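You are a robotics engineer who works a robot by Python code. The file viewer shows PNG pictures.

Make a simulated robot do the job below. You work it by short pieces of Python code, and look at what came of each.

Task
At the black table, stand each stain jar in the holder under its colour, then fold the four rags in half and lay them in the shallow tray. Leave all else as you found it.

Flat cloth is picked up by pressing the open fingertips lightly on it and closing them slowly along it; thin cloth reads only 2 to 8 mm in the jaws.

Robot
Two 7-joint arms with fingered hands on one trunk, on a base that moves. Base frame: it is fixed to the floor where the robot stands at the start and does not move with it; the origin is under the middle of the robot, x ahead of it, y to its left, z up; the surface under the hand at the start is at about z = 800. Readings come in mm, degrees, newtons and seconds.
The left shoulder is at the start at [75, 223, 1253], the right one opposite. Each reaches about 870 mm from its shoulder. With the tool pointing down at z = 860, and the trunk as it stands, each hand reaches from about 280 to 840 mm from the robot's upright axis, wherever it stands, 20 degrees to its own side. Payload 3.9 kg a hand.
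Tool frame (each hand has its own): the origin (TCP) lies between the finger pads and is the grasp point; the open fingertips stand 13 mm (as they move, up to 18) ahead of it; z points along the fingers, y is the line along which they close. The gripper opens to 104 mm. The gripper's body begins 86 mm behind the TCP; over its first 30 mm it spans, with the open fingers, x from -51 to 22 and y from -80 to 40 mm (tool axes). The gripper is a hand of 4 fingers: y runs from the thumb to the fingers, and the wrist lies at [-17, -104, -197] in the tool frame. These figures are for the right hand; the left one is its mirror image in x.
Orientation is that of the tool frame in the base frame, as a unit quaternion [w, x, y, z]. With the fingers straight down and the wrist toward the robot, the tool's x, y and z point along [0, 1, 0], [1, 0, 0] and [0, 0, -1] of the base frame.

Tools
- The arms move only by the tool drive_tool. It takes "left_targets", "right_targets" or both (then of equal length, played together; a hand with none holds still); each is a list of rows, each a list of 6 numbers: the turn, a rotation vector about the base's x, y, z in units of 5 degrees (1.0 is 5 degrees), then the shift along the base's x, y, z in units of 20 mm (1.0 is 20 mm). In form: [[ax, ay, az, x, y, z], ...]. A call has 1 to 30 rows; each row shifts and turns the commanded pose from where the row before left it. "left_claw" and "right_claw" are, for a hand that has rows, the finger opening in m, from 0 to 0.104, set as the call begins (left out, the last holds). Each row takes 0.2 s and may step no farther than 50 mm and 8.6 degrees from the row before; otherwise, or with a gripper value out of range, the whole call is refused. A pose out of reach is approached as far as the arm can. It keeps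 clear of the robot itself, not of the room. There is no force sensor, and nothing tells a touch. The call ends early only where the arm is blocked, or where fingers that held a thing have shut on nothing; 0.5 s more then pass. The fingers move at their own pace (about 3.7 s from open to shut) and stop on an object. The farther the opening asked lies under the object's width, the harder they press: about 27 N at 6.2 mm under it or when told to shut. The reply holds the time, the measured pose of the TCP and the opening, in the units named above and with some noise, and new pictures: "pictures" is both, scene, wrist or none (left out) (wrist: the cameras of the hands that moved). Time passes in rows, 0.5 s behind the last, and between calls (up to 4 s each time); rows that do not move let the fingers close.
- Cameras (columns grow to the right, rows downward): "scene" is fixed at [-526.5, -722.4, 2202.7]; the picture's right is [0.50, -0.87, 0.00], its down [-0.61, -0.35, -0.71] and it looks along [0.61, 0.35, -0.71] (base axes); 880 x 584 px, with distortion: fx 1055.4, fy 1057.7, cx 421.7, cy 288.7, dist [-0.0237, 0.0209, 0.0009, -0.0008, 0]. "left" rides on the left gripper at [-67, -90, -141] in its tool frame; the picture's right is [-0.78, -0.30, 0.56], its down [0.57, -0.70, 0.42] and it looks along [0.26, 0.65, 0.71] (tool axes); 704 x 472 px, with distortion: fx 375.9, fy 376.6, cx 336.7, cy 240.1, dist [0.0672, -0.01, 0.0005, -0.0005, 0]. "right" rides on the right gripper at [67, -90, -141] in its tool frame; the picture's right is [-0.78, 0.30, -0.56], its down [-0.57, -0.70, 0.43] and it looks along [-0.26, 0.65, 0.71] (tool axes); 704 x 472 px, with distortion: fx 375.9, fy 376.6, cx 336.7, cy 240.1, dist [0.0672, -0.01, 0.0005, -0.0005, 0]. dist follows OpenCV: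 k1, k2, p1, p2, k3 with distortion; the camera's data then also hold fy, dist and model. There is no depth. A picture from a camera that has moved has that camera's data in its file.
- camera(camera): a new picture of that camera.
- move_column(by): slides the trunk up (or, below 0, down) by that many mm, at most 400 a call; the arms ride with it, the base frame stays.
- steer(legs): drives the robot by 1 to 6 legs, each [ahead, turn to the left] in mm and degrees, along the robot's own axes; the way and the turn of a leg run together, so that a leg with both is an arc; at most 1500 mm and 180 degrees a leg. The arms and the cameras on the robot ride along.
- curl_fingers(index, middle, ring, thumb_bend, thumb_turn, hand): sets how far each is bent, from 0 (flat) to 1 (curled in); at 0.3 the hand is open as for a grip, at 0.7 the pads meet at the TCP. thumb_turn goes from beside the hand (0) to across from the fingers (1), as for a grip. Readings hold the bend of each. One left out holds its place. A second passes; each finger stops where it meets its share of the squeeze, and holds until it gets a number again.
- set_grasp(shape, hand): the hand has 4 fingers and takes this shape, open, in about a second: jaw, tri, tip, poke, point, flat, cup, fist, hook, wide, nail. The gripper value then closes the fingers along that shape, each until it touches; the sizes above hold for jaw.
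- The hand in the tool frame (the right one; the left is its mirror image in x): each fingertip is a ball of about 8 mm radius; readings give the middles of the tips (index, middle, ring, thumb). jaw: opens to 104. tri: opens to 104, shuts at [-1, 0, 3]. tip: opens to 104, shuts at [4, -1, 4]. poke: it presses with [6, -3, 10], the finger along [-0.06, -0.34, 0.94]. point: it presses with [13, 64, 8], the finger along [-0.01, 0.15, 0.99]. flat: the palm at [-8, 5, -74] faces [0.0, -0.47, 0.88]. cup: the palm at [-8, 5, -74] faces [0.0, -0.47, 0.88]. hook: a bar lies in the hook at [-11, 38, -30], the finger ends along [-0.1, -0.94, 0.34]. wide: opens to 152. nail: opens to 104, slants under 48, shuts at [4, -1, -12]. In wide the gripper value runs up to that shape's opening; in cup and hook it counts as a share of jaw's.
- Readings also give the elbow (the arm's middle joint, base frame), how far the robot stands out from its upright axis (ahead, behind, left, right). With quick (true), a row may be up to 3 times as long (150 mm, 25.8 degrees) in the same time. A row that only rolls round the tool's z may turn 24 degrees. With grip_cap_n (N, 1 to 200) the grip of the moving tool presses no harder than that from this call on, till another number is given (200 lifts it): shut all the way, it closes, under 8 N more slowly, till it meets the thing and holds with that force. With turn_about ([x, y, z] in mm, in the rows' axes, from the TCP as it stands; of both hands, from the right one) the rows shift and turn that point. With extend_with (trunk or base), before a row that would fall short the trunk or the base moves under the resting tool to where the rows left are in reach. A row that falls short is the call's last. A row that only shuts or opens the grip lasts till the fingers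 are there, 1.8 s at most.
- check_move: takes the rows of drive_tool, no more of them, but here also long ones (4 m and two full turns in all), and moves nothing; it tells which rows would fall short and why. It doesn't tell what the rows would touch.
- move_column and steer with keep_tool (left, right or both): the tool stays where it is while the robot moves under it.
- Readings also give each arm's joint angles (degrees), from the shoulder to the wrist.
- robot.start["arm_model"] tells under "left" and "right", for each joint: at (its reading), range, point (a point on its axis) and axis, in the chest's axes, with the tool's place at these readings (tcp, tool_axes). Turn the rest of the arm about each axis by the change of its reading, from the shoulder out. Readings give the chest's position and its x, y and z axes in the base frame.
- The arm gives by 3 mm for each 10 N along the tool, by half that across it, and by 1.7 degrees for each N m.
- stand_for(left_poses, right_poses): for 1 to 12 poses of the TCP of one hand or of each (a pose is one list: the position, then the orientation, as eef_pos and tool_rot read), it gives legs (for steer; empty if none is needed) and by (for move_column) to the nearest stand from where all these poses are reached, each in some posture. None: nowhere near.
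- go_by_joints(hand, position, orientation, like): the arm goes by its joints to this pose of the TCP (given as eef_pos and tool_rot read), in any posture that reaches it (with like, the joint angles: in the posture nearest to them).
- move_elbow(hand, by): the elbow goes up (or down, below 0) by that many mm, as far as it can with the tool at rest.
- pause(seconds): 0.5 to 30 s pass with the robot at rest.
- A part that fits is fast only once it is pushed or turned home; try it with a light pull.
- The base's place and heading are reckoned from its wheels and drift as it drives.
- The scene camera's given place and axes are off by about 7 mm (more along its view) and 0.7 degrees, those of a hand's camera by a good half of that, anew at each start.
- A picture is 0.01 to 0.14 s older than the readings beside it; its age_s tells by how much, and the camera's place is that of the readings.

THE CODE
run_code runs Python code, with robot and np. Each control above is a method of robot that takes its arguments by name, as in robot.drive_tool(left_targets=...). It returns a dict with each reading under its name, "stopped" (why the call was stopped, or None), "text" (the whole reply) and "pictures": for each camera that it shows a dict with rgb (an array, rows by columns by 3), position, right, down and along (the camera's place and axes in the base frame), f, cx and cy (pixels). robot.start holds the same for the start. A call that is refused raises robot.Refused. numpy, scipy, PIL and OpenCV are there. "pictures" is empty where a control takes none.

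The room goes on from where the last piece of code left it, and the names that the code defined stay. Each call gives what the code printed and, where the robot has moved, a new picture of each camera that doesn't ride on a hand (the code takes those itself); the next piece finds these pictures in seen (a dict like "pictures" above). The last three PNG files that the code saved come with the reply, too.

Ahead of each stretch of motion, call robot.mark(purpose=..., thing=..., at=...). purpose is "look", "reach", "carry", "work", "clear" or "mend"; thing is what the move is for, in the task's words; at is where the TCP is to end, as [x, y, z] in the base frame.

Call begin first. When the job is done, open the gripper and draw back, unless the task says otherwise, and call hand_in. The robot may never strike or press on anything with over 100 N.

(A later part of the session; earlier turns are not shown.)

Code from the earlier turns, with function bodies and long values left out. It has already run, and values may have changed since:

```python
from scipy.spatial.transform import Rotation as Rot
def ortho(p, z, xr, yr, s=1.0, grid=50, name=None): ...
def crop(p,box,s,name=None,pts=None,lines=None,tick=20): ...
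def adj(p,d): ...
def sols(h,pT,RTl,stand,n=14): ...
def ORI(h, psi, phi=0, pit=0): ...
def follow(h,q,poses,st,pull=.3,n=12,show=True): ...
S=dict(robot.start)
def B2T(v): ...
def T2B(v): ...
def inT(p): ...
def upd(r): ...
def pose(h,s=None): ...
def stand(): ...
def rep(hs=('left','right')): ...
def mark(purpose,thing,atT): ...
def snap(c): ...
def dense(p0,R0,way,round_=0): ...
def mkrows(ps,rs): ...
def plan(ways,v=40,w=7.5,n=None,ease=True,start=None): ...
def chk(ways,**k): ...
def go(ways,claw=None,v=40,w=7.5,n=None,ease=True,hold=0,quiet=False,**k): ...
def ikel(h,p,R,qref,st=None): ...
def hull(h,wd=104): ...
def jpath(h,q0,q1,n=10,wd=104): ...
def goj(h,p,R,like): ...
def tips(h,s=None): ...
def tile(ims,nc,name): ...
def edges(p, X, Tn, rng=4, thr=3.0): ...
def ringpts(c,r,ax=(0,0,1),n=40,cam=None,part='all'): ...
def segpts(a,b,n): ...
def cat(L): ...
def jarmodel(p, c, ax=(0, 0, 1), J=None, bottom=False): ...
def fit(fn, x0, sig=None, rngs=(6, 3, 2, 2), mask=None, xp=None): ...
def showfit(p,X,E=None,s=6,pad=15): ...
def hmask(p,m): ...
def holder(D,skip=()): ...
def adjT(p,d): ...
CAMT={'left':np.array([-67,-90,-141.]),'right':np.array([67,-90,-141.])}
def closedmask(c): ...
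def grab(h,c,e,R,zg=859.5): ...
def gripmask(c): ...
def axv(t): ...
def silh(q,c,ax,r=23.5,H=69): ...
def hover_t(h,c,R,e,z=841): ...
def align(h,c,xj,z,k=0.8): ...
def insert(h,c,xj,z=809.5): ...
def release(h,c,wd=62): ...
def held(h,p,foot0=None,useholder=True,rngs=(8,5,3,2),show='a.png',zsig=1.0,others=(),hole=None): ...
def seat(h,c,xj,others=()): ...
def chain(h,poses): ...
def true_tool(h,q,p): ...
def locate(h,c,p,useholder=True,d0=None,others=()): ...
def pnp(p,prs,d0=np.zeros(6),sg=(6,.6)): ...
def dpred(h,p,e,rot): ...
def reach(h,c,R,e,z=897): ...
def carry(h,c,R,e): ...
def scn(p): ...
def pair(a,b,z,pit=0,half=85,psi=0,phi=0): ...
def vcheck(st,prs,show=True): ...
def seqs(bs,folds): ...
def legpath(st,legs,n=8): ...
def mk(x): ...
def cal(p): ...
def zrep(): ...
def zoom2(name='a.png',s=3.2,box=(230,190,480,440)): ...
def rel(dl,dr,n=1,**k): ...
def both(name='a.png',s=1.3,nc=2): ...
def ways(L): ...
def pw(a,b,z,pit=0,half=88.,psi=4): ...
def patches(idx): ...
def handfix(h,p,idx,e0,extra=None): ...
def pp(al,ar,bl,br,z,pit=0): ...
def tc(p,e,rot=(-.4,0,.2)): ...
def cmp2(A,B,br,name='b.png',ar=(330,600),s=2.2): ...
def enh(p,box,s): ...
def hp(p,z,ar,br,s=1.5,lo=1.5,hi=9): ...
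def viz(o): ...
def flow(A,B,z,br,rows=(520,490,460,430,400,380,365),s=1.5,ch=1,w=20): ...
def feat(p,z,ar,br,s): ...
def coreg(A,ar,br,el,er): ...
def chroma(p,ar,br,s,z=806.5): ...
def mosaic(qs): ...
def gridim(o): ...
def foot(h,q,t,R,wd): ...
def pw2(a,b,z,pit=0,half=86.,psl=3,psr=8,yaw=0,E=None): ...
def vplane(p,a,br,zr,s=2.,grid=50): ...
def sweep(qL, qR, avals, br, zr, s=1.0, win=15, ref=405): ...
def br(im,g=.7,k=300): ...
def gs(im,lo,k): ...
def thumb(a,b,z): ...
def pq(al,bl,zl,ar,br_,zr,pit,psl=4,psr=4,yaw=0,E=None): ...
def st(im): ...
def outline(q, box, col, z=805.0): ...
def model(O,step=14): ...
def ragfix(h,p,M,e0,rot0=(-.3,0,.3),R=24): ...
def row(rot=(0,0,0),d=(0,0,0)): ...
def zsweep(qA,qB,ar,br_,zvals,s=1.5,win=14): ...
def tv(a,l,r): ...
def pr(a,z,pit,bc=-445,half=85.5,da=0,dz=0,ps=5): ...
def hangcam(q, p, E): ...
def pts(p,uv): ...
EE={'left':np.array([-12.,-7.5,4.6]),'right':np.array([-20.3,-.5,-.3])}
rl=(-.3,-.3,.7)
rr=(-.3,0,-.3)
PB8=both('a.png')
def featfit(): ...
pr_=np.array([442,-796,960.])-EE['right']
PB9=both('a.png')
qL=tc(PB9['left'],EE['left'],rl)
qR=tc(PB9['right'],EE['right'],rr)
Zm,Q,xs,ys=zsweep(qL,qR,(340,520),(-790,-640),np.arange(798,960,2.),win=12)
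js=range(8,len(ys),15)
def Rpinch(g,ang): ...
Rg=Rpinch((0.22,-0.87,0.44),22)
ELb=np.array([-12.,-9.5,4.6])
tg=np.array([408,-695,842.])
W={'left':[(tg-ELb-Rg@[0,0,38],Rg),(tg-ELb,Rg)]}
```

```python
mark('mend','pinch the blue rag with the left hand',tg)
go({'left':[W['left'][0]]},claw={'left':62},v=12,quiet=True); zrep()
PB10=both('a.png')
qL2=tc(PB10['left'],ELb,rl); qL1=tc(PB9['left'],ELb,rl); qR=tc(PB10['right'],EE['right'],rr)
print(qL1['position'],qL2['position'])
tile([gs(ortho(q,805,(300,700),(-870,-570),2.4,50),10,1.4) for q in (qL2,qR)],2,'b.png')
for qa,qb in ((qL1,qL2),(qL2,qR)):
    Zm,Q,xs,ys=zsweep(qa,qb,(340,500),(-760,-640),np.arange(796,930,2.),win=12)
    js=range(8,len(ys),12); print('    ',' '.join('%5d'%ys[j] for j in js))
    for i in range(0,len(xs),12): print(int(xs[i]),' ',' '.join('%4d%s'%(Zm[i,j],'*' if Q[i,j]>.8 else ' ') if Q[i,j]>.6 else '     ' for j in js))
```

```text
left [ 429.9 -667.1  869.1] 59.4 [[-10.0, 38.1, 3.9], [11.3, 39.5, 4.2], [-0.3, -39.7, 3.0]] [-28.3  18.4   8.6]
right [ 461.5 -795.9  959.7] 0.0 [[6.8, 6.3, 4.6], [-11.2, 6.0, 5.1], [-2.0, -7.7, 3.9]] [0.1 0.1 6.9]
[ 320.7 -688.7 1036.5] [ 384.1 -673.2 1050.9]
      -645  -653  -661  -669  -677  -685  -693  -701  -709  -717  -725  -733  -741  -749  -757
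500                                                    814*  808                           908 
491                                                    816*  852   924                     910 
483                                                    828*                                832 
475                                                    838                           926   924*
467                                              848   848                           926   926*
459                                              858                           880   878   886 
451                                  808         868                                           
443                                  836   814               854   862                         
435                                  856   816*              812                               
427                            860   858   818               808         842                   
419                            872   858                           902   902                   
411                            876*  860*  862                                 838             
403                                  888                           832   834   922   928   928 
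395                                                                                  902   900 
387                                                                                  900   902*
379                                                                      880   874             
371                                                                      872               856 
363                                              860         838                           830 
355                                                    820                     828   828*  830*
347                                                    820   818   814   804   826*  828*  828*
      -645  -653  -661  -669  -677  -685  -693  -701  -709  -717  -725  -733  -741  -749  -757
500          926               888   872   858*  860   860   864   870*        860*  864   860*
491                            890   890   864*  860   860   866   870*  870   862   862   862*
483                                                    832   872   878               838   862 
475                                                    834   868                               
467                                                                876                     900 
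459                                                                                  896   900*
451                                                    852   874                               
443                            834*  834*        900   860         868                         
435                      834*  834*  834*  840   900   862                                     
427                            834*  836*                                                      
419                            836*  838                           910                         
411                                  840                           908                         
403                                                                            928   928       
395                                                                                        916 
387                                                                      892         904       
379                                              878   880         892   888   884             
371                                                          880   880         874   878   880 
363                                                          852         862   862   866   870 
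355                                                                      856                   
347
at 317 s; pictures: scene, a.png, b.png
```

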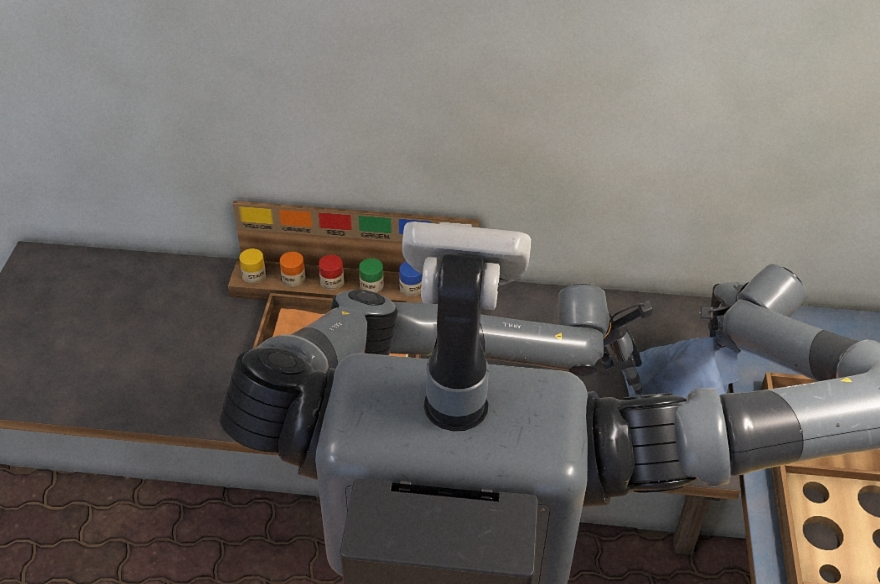

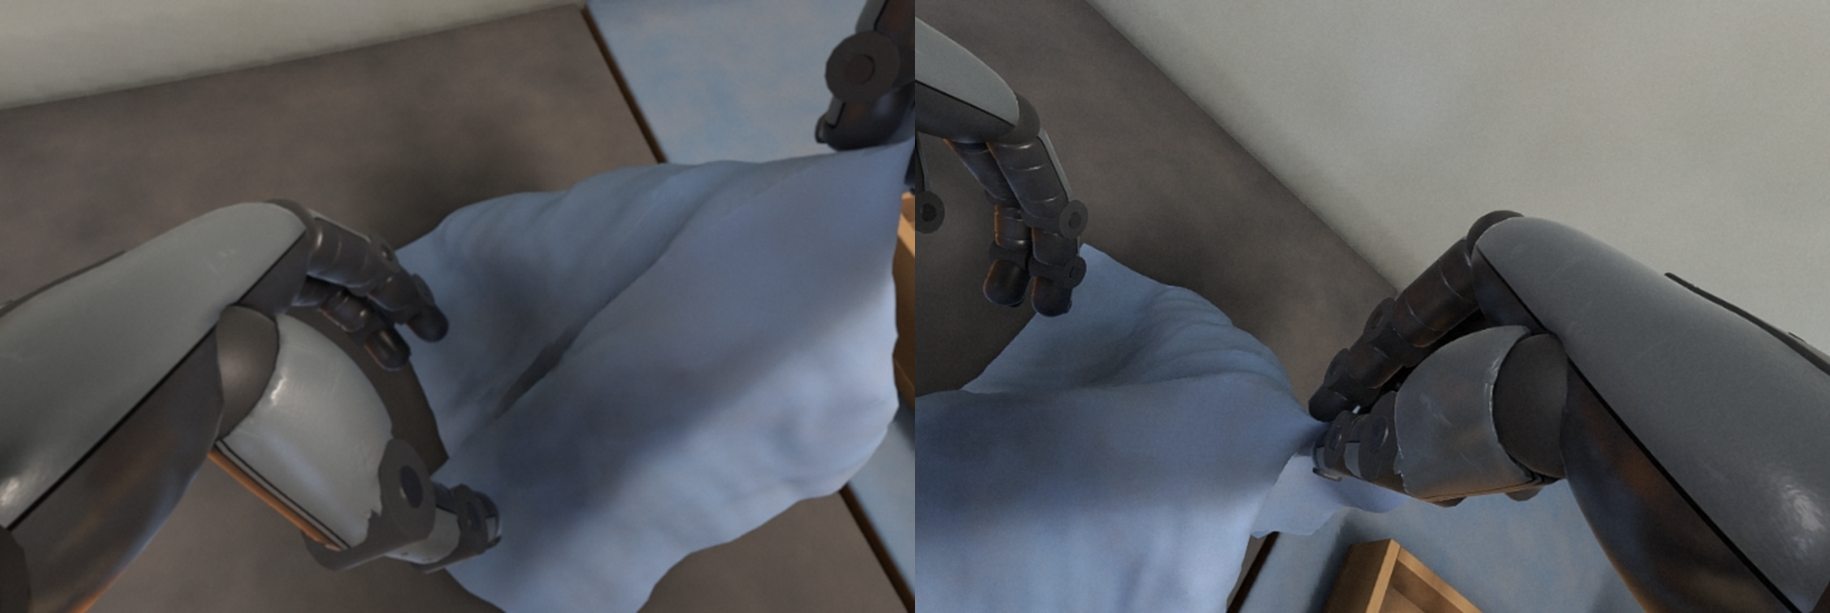

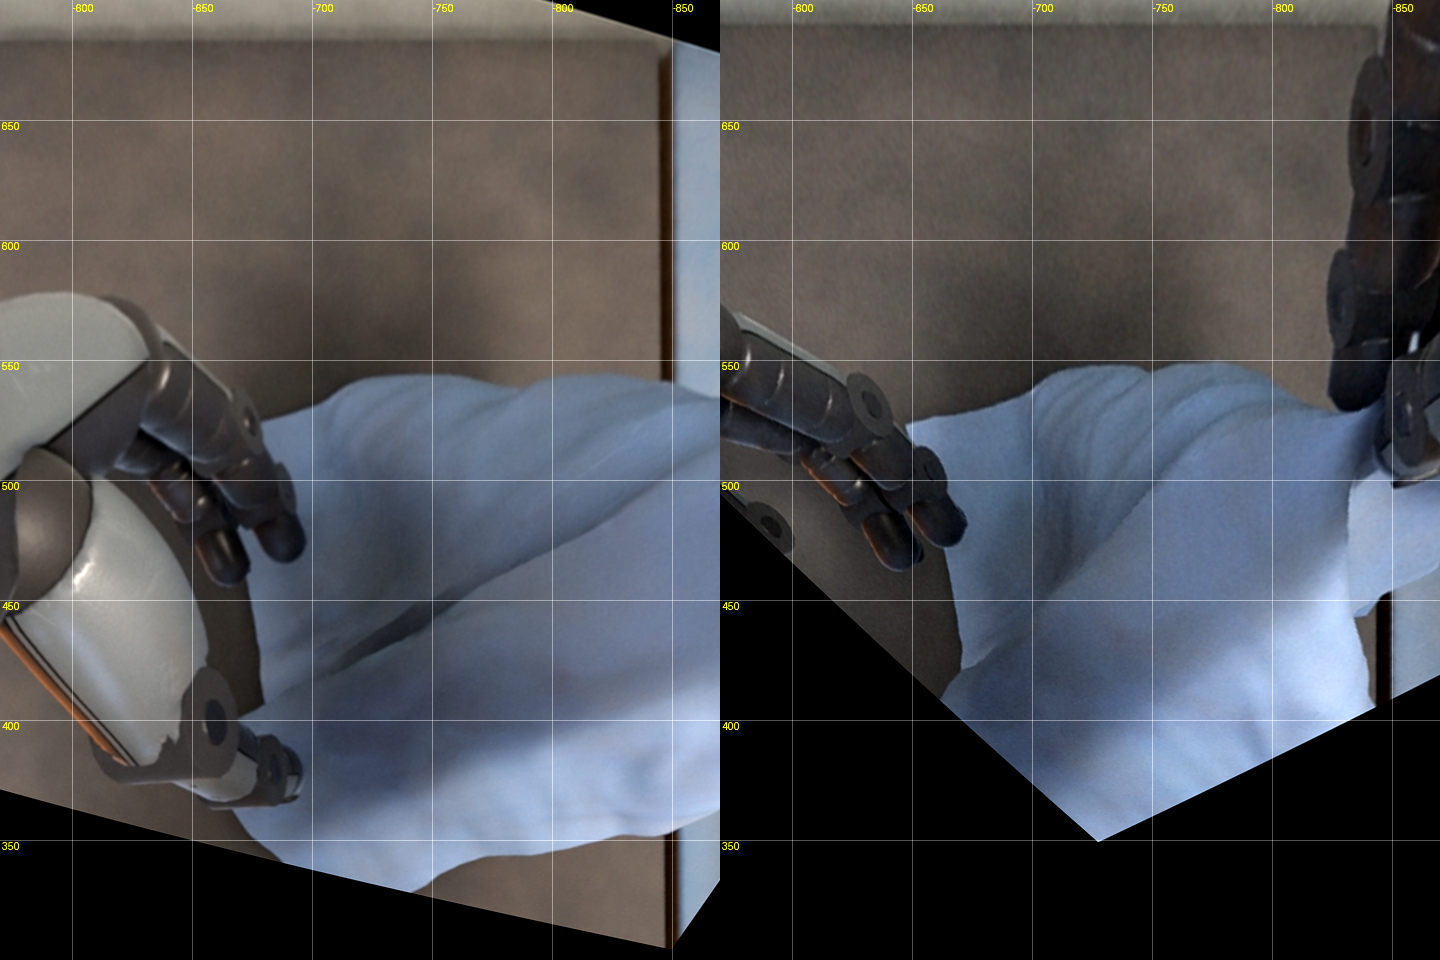

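```python
mid=np.array([11,56,4.])
t0=np.array([463,-689,0.])-ELb; t0[2]=811.0
T0=t0-Rg@mid
print('TCP told',T0,'thumb',T0+ELb+Rg@np.array([0,-56,2]),'index',T0+ELb+Rg@np.array([-11,55,4]))
mark('mend','blue rag, gather its middle line into the ridge',T0+ELb)
pL=pose('left')[0]
go({'left':[(pL*.5+T0*.5+[0,0,6],Rg),(T0,Rg)]},claw={'left':96},n=7,quiet=True); zrep()
print('give',pose('left')[0]-T0, 'mid tip',pose('left')[0]+pose('left')[1]@np.array(S['left_fingertips'][1]))
PB11=both('a.png')
qL2=tc(PB11['left'],ELb,rl); qR=tc(PB11['right'],EE['right'],rr)
tile([gs(ortho(q,805,(300,600),(-870,-570),2.6,50),10,1.5) for q in (qL2,qR)],2,'b.png')
```

```text
TCP told [ 425.9 -690.9  838. ] thumb [ 360.7 -705.2  859.8] index [ 466.9 -708.2  825.6]
left [ 425.6 -690.7  837.9] 92.3 [[-11.9, 55.2, 4.6], [10.7, 56.6, 5.0], [-0.3, -55.6, 1.9]] [-28.2  18.    8.9]
right [ 461.4 -795.9  959.5] 0.0 [[6.8, 6.3, 4.6], [-11.2, 6.0, 5.1], [-2.0, -7.7, 3.9]] [0.1 0.1 6.9]
give [-0.2  0.2 -0.1] mid tip [ 475.2 -679.8  810.2]
at 318 s; pictures: scene, a.png, b.png
```

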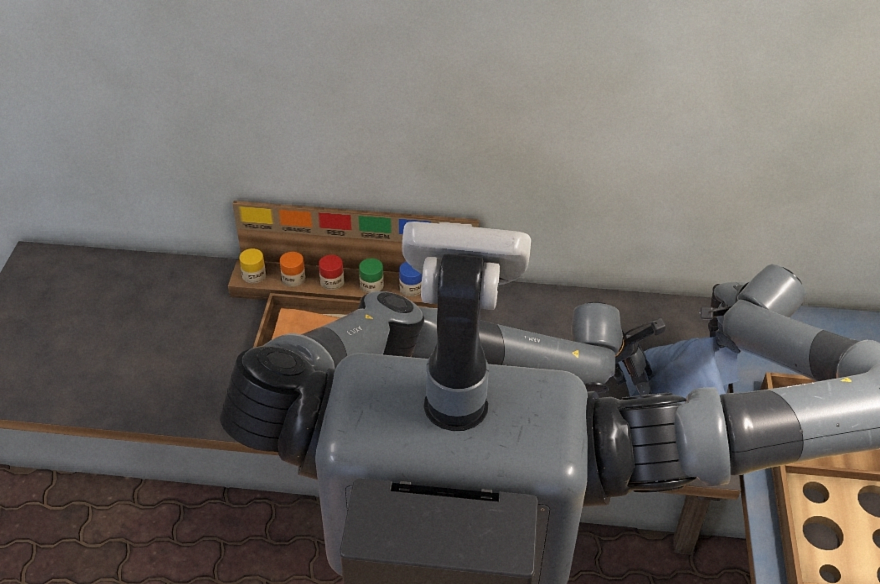

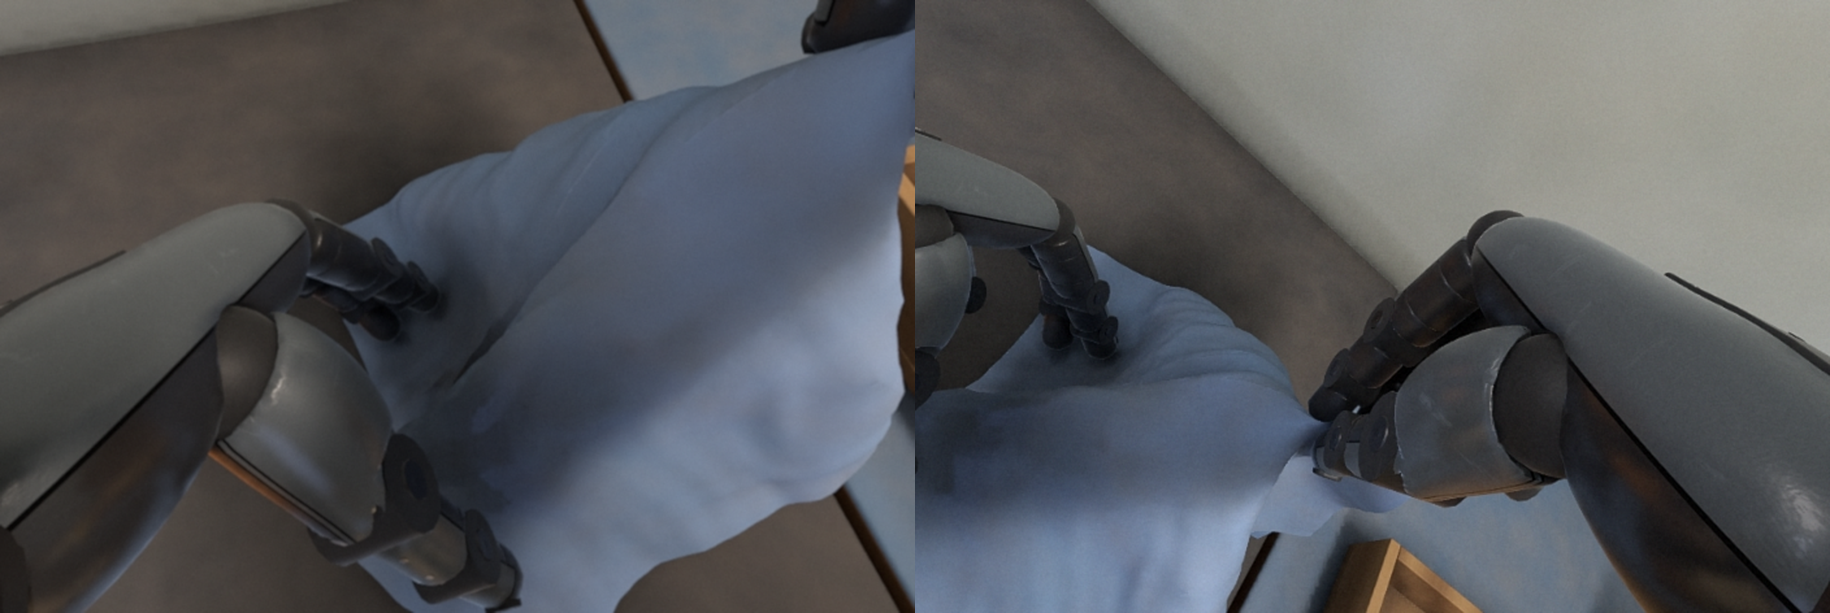

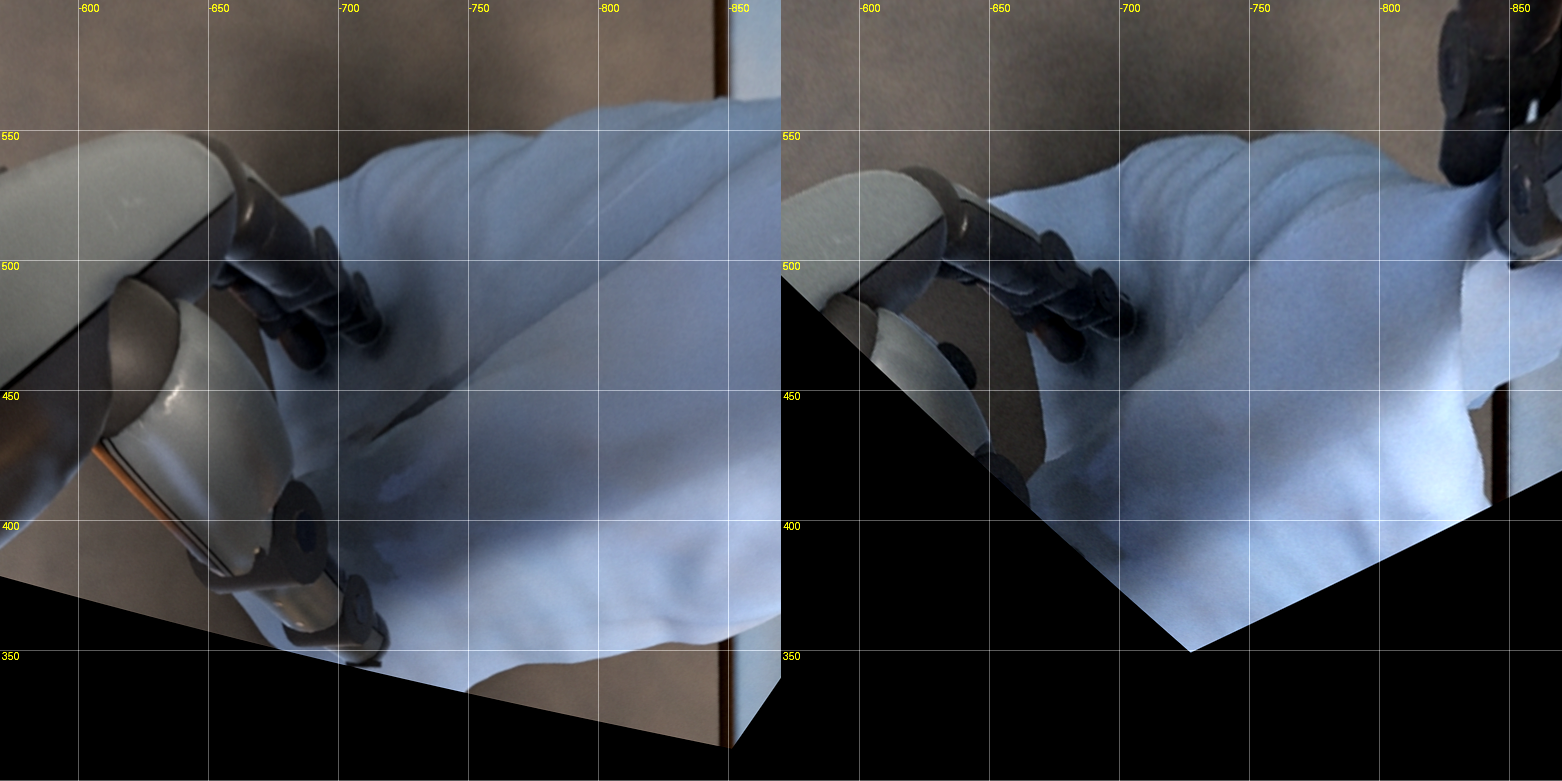

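```python
z_=pose('left')[0][2]
r=rel((-1.5,0,-3.2),None,n=1); zrep(); print('give',pose('left')[0][2]-(T0[2]-3.2))
```

```text
left [ 424.3 -690.7  834.6] 92.3 [[-11.9, 55.2, 4.6], [10.7, 56.6, 5.0], [-0.3, -55.6, 1.9]] [-28.2  18.    9. ]
right [ 461.6 -796.   960. ] 0.0 [[6.8, 6.3, 4.6], [-11.2, 6.0, 5.1], [-2.0, -7.7, 3.9]] [0.1 0.1 6.9]
give -0.2083393510292808
at 319 s; pictures: scene
```

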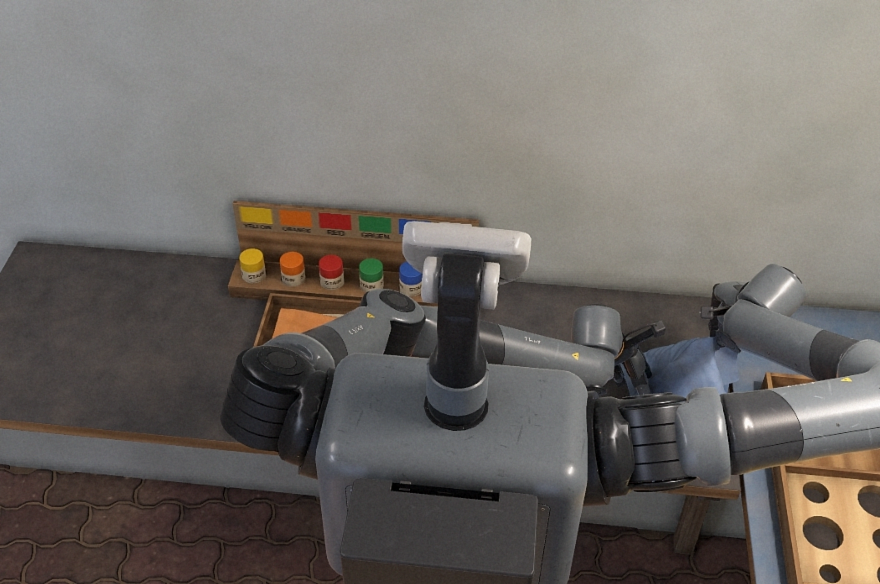

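```python
r=rel((-3,-.5,-2.5),None,n=1); zrep(); print('give',pose('left')[0][2]-(T0[2]-5.7))
PB12={c:snap(c) for c in ['left','right']}
tile([gs(crop(X['left'],(230,180,400,320),4.5),0,2.2) for X in (PB11,PB12)]+[gs(crop(X['right'],(40,170,210,310),4.5),0,2.2) for X in (PB11,PB12)],2,'a.png')
```

```text
left [ 421.9 -690.9  833.2] 92.4 [[-11.9, 55.2, 4.6], [10.5, 57.2, 4.6], [-0.3, -55.6, 1.9]] [-28.3  17.9   8.9]
right [ 461.4 -795.8  959.8] 0.0 [[6.8, 6.3, 4.6], [-11.2, 6.0, 5.1], [-2.0, -7.7, 3.9]] [0.1 0.1 7. ]
give 0.8916606489707419
at 320 s; pictures: scene, a.png
```

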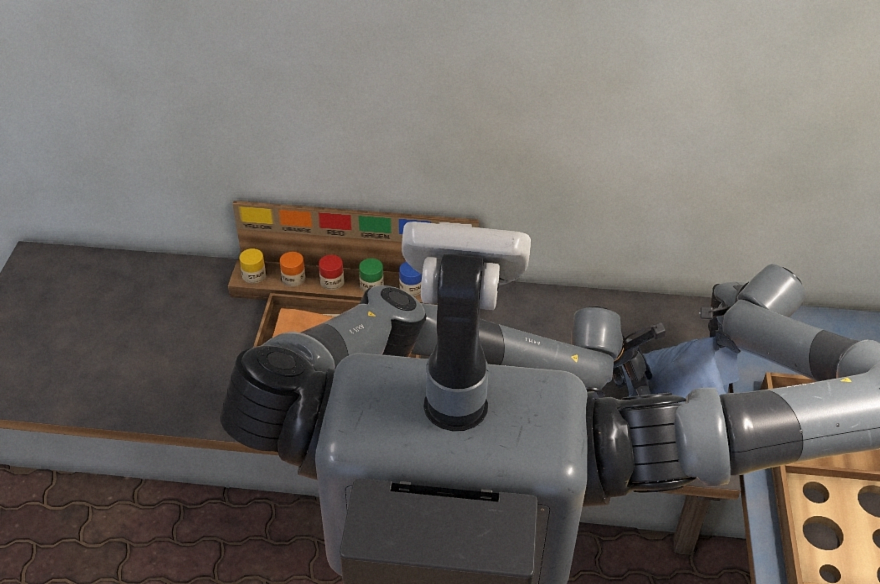

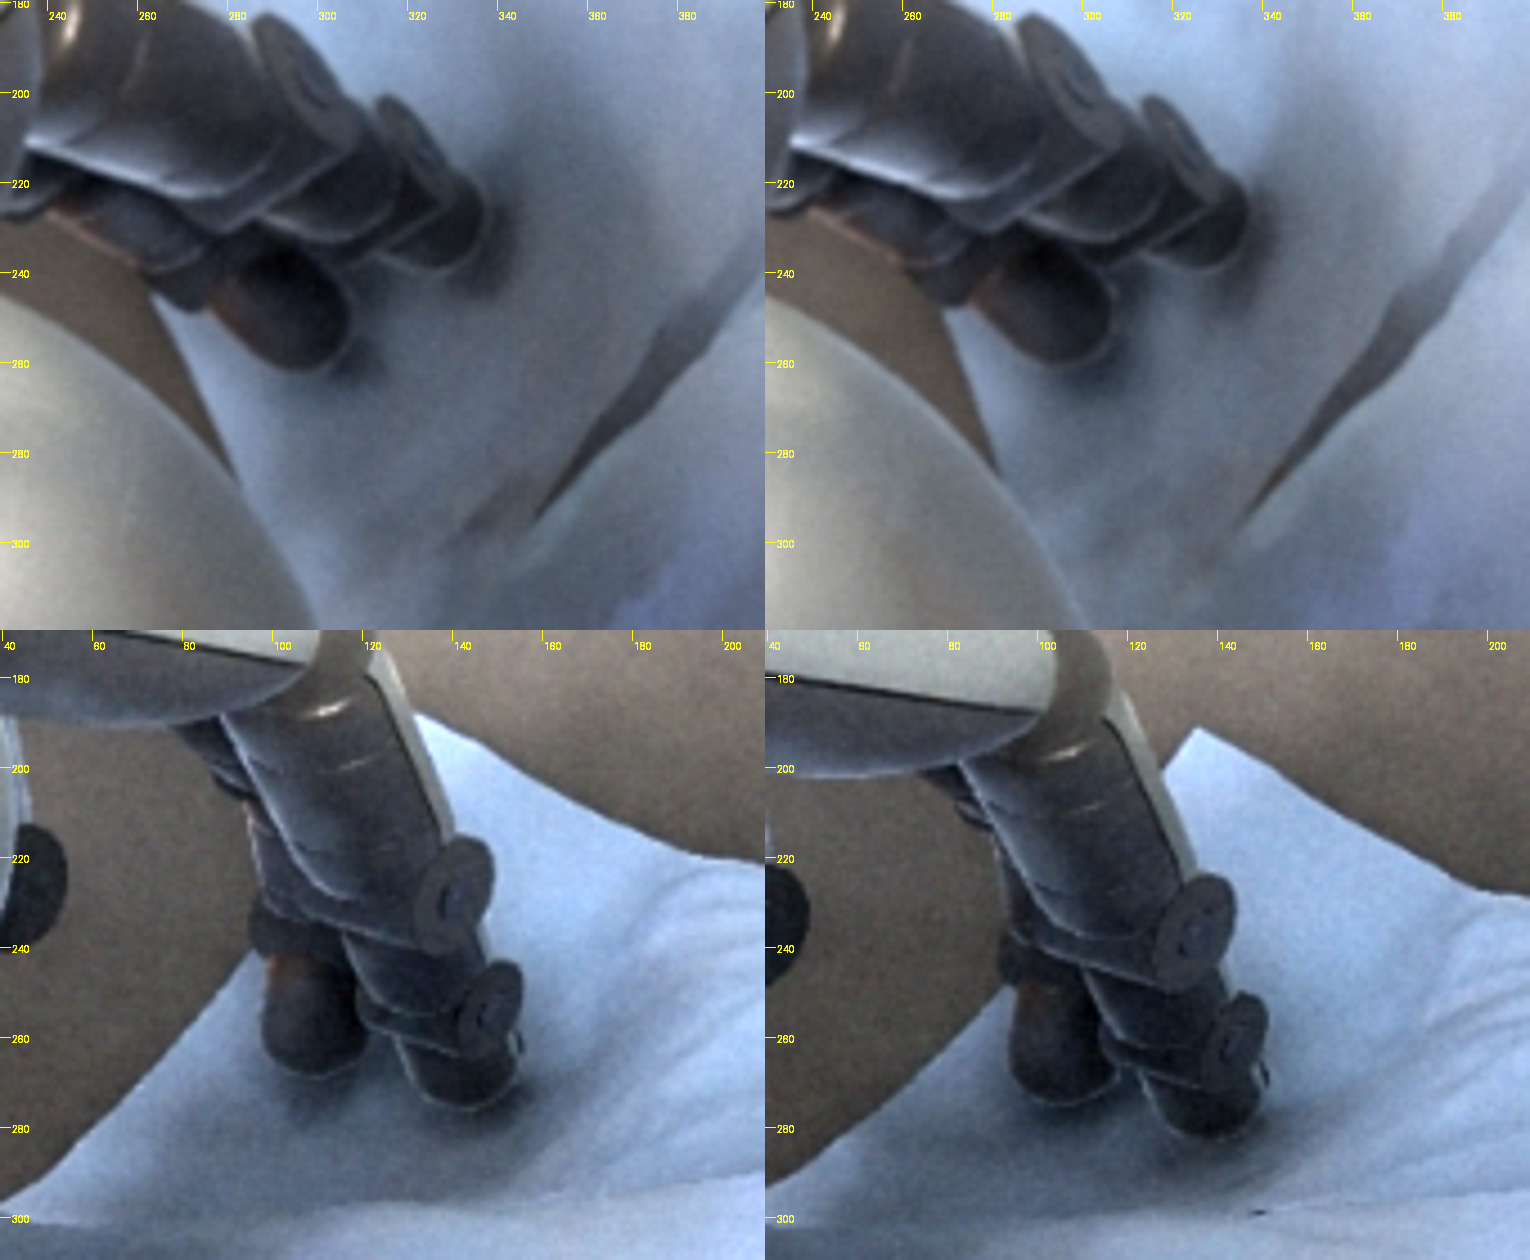

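```python
r=rel((-39,-5,0.2),None,n=6); print(r['stopped']); zrep()
PB13=both('a.png')
ELb=np.array([-10.,-3.,7.2])
qL2=tc(PB13['left'],ELb,rl); qR=tc(PB13['right'],np.array([-23,-.5,-.3]),rr)
tile([gs(ortho(q,805,(300,600),(-870,-570),2.6,50),10,1.5) for q in (qL2,qR)],2,'b.png')
```

```text
None
left [ 382.9 -695.4  833.2] 92.5 [[-11.9, 55.2, 4.6], [10.5, 57.2, 4.6], [-0.3, -55.6, 1.9]] [-28.3  17.6   8.9]
right [ 461.5 -795.7  959.8] 0.0 [[6.8, 6.3, 4.6], [-11.2, 6.0, 5.1], [-2.0, -7.7, 3.9]] [0.1 0.1 7. ]
at 322 s; pictures: scene, a.png, b.png
```

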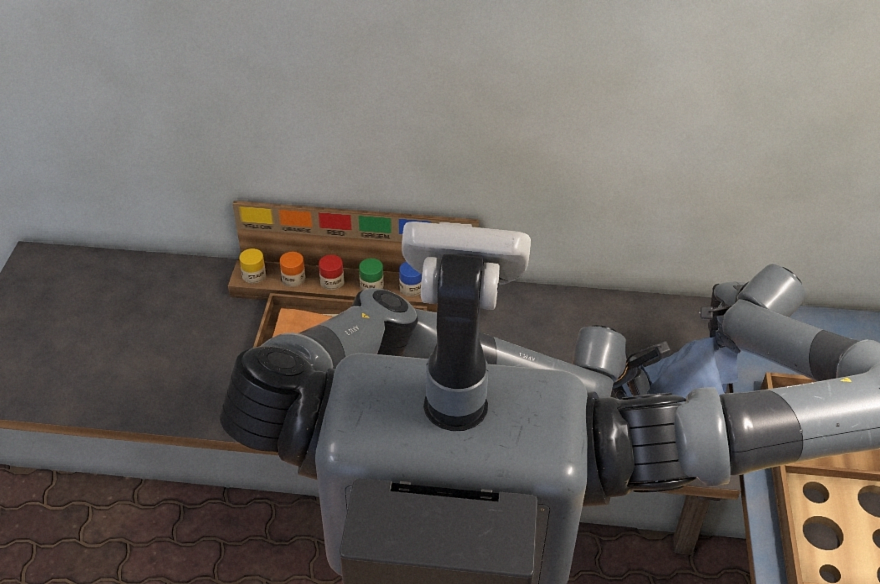

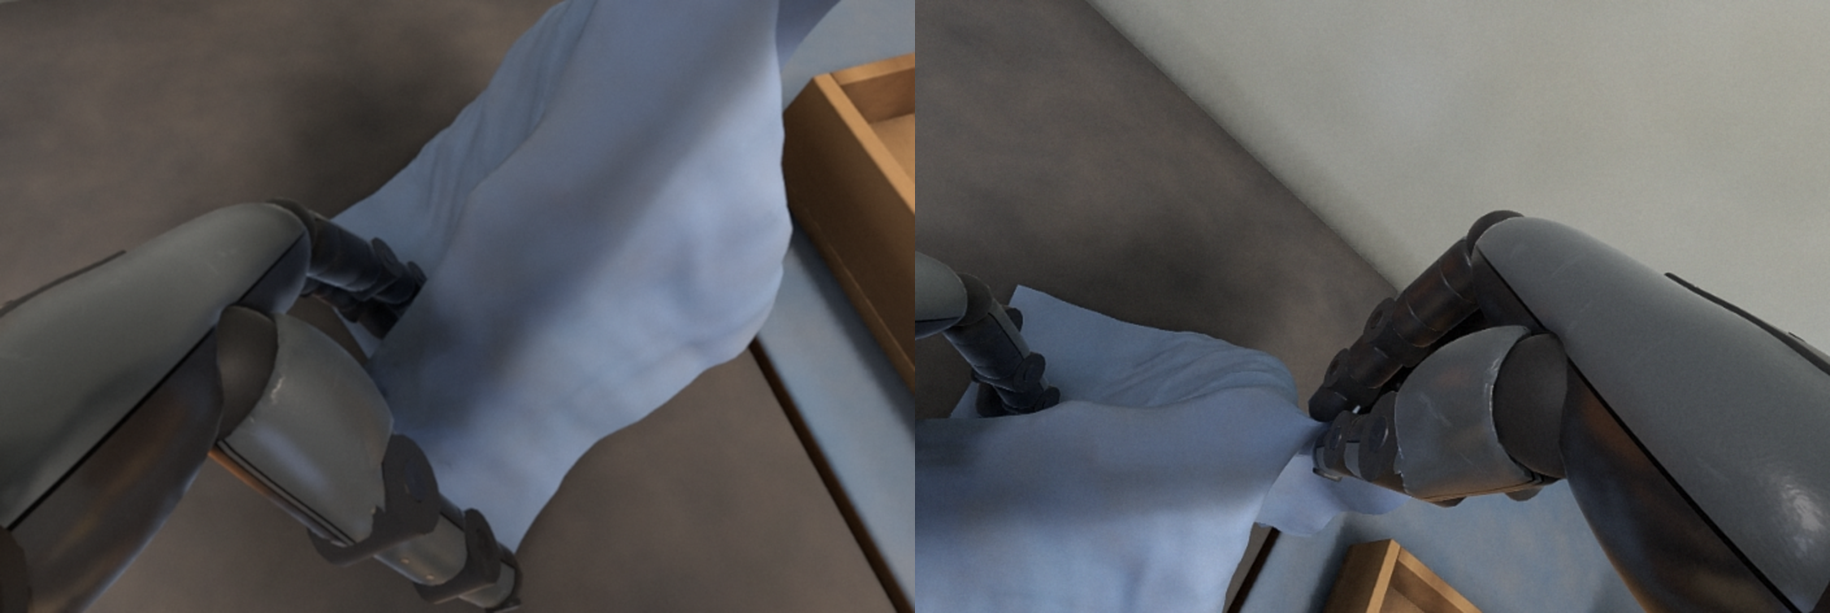

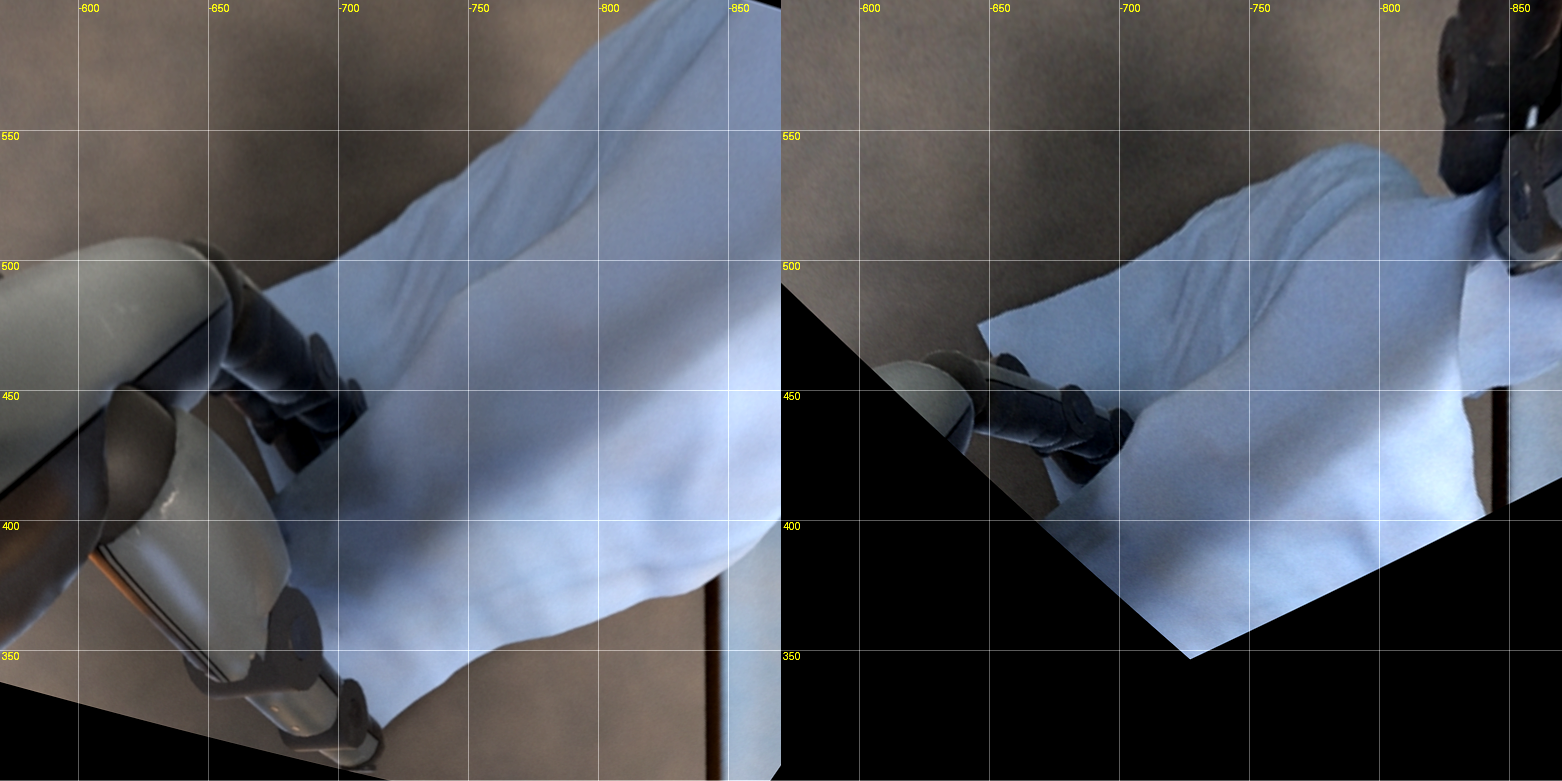

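```python
tg=np.array([388,-697,853.])
print(pose('left')[0]+ELb)
mark('work','pinch the blue rag at its middle line',tg)
go({'left':[(pose('left')[0]+[3,0,6],Rg),(tg-ELb,Rg)]},claw={'left':0},n=7,hold=11,quiet=True,grip_cap_n=15); zrep()
PB14=both('a.png')
```

```text
[ 372.9 -698.4  840.4]
left [ 397.1 -694.8  844.9] 0.0 [[-7.6, 3.1, 4.7], [11.2, 1.7, 4.5], [0.2, -10.7, 4.1]] [-28.6  18.5   8.6]
right [ 461.5 -795.9  959.7] 0.0 [[6.8, 6.3, 4.6], [-11.2, 6.0, 5.1], [-2.0, -7.7, 3.9]] [0.1 0.1 7. ]
at 326 s; pictures: scene, a.png
```

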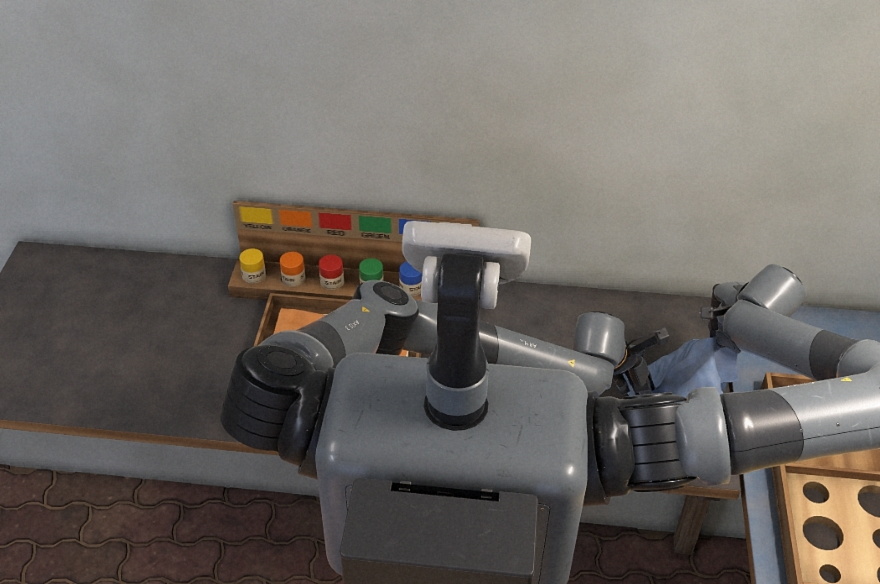

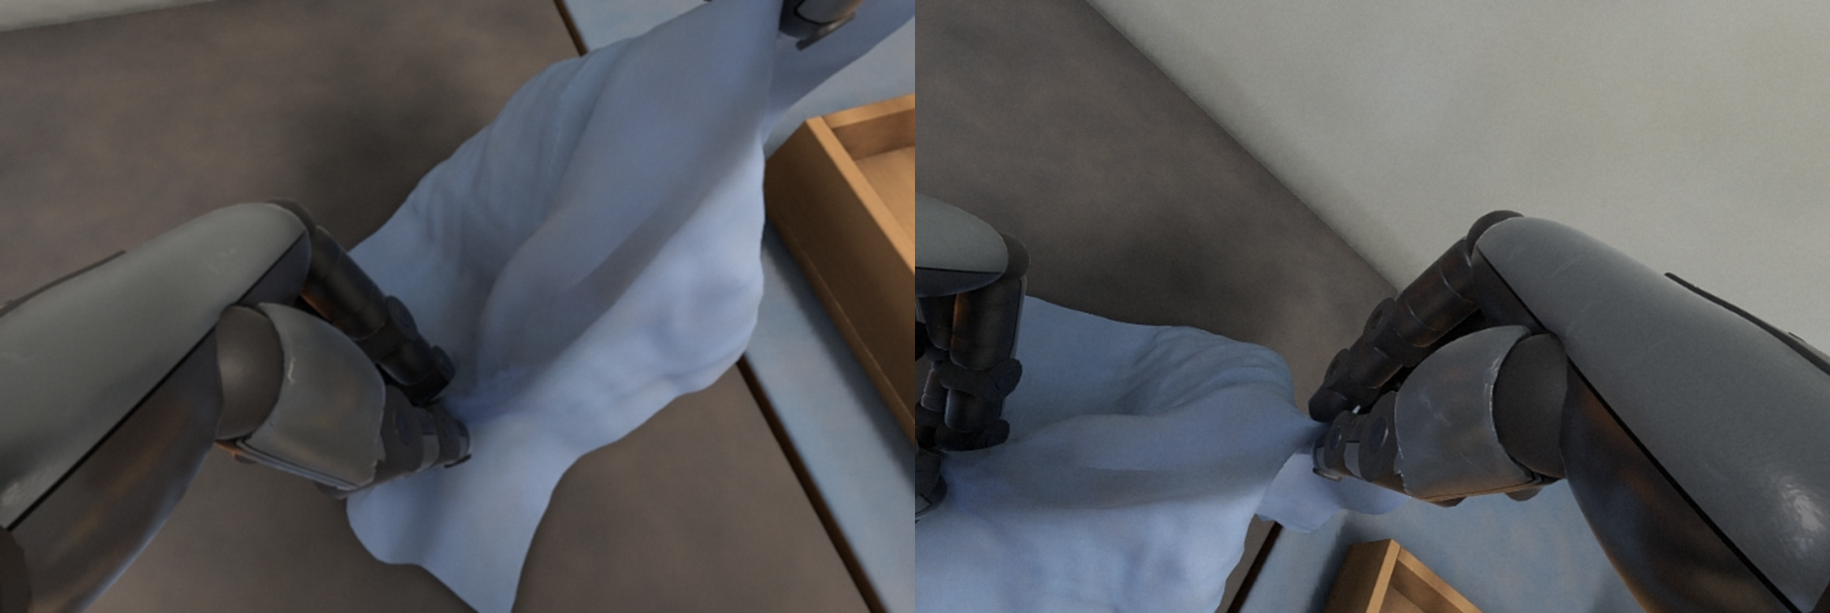

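```python
EB={'left':np.array([-10.5,-4.5,6.]),'right':np.array([-22.,-.5,-.3])}
ET={'left':np.array([-5.5,-9.,10.4]),'right':np.array([-10.5,-5.5,.7])}
pl0=pose('left')[0]+EB['left']; pr0=pose('right')[0]+EB['right']; v0=pl0-pr0; print(pl0,pr0,np.linalg.norm(v0))
from scipy.spatial.transform import Slerp
A=pq(400,-591,1005,400,-749,1005,-8,9,9,E=EB)
sl={h:Slerp([0,1],Rot.from_matrix([pose(h)[1],A[h][1]])) for h in A}
L=[]
for t in (.33,.66):
    v=v0*(1-t)+np.array([0,158,0])*t; v*=156/np.linalg.norm(v)
    c=(pl0+pr0)/2*(1-t)+np.array([400,-670,1005])*t; c[2]+=14*np.sin(np.pi*t); c[1]-=12*np.sin(np.pi*t)
    L.append({'left':(c+v/2-EB['left'],sl['left'](t).as_matrix()),'right':(c-v/2-EB['right'],sl['right'](t).as_matrix())})
L.append(A)
W1=ways(L); tr=chk(W1,v=24,w=6)
print(np.linalg.norm(tr['left'][0]+EB['left']-tr['right'][0]-EB['right'],axis=1).round())
print([round(np.linalg.norm(a+Ra.as_matrix()@CAMT['left']-b-Rb.as_matrix()@CAMT['right'])) for a,Ra,b,Rb in zip(*tr['left'],*tr['right'])])
L2_=[pq(330,-340,1000,330,-498,1000,-10,9,9,E={h:(EB[h]+ET[h])/2 for h in EB}),pq(250,-81,985,250,-239,985,-12,9,9,E=ET),pq(275,-81,930,275,-239,930,-12,9,9,E=ET),pq(410,-81,845,410,-239,845,-5,9,9,E=ET)]
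tr=chk(ways(L+L2_),v=45)
```

```text
[ 386.6 -699.3  850.9] [ 439.5 -796.4  959.4] 154.90431659116268
10 rows: every row is in reach
left fingertips at the last pose, as now bent (base frame): [[613.0, -384.0, 995.0], [606.0, -367.0, 995.0], [603.0, -347.0, 1062.0], [598.0, -381.0, 997.0]]
right fingertips at the last pose, as now bent (base frame): [[682.0, -514.0, 1000.0], [692.0, -529.0, 999.0], [702.0, -547.0, 1070.0], [676.0, -528.0, 1002.0]]
[155. 155. 154. 155. 156. 155. 153. 152. 154. 157. 158.]
[94, 92, 89, 86, 84, 79, 73, 67, 62, 60, 59]
24 rows: left hand would fall short: row 16, 17 (row 16: the arm would meet the robot's body; short by 16.0 mm and 0.0 degrees; another posture of the arm reaches the last pose; with extend_with the robot looks for a place from which the rows are in reach)
right hand would fall short: row 14, 15 (row 14: the arm would meet the other arm; short by 24.0 mm and 0.0 degrees; the last pose is in reach with the trunk moved by 100.0 mm; with extend_with the robot looks for a place from which the rows are in reach)
left fingertips at the last pose, as now bent (base frame): [[415.0, 91.0, 831.0], [409.0, 108.0, 831.0], [402.0, 127.0, 898.0], [400.0, 95.0, 832.0]]
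right fingertips at the last pose, as now bent (base frame): [[479.0, -41.0, 839.0], [489.0, -56.0, 839.0], [495.0, -75.0, 909.0], [473.0, -55.0, 841.0]]
at 327 s; pictures: scene
```

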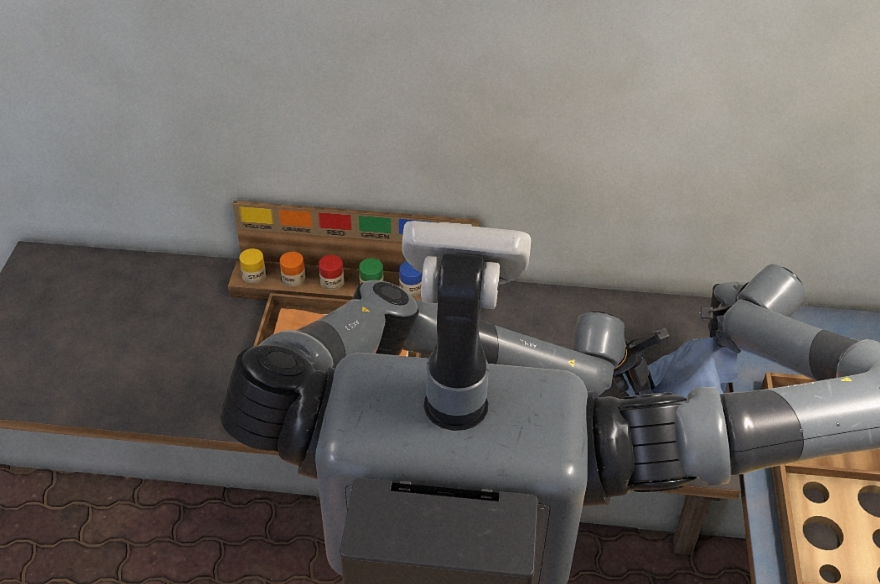

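```python
mark('carry','blue rag',[400,-749,1005])
go(W1,v=24,w=6,hold=1); zrep()
PB15=both('a.png')
qL=tc(PB15['left'],EB['left'],(-.3,-.3,.5)); qR=tc(PB15['right'],EB['right'],rr)
tile([gs(vplane(qL,395,(-830,-510),(780,1040),2.7),10,1.4),gs(vplane(qR,395,(-830,-510),(780,1040),2.7),10,1.4)],2,'b.png')
print(qL['position'],qR['position'])
```

```text
left [ 410.5 -586.4  999.4] y [0.98, -0.15, -0.14] z [-0.14, 0.0, -0.99] w 0.0 q [92.0, 18.0, -90.0, 96.0, 60.0, -73.0, 96.0] el [ 286. -213. 1278.]
right [ 421.8 -747.8 1005.3] y [0.98, 0.16, -0.14] z [-0.14, -0.0, -0.99] w 0.0 q [47.0, 103.0, -63.0, 126.0, 74.0, -43.0, 39.0] el [  39. -906. 1323.]
t 329.4 stand [ -92.8 -406.     0.4 1254.1]
left [ 410.5 -586.4  999.4] 0.0 [[-7.5, 3.9, 4.6], [11.2, 1.7, 4.5], [-0.2, -9.8, 4.5]] [-0.4  8.1 -8.6]
right [ 421.8 -747.8 1005.3] 0.0 [[6.8, 6.3, 4.6], [-11.2, 6.0, 5.1], [-2.0, -7.7, 3.9]] [0.4 8.1 9.3]
[ 321.1 -645.8 1158.1] [ 329.8 -693.  1156.6]
at 329 s; pictures: scene, a.png, b.png
```

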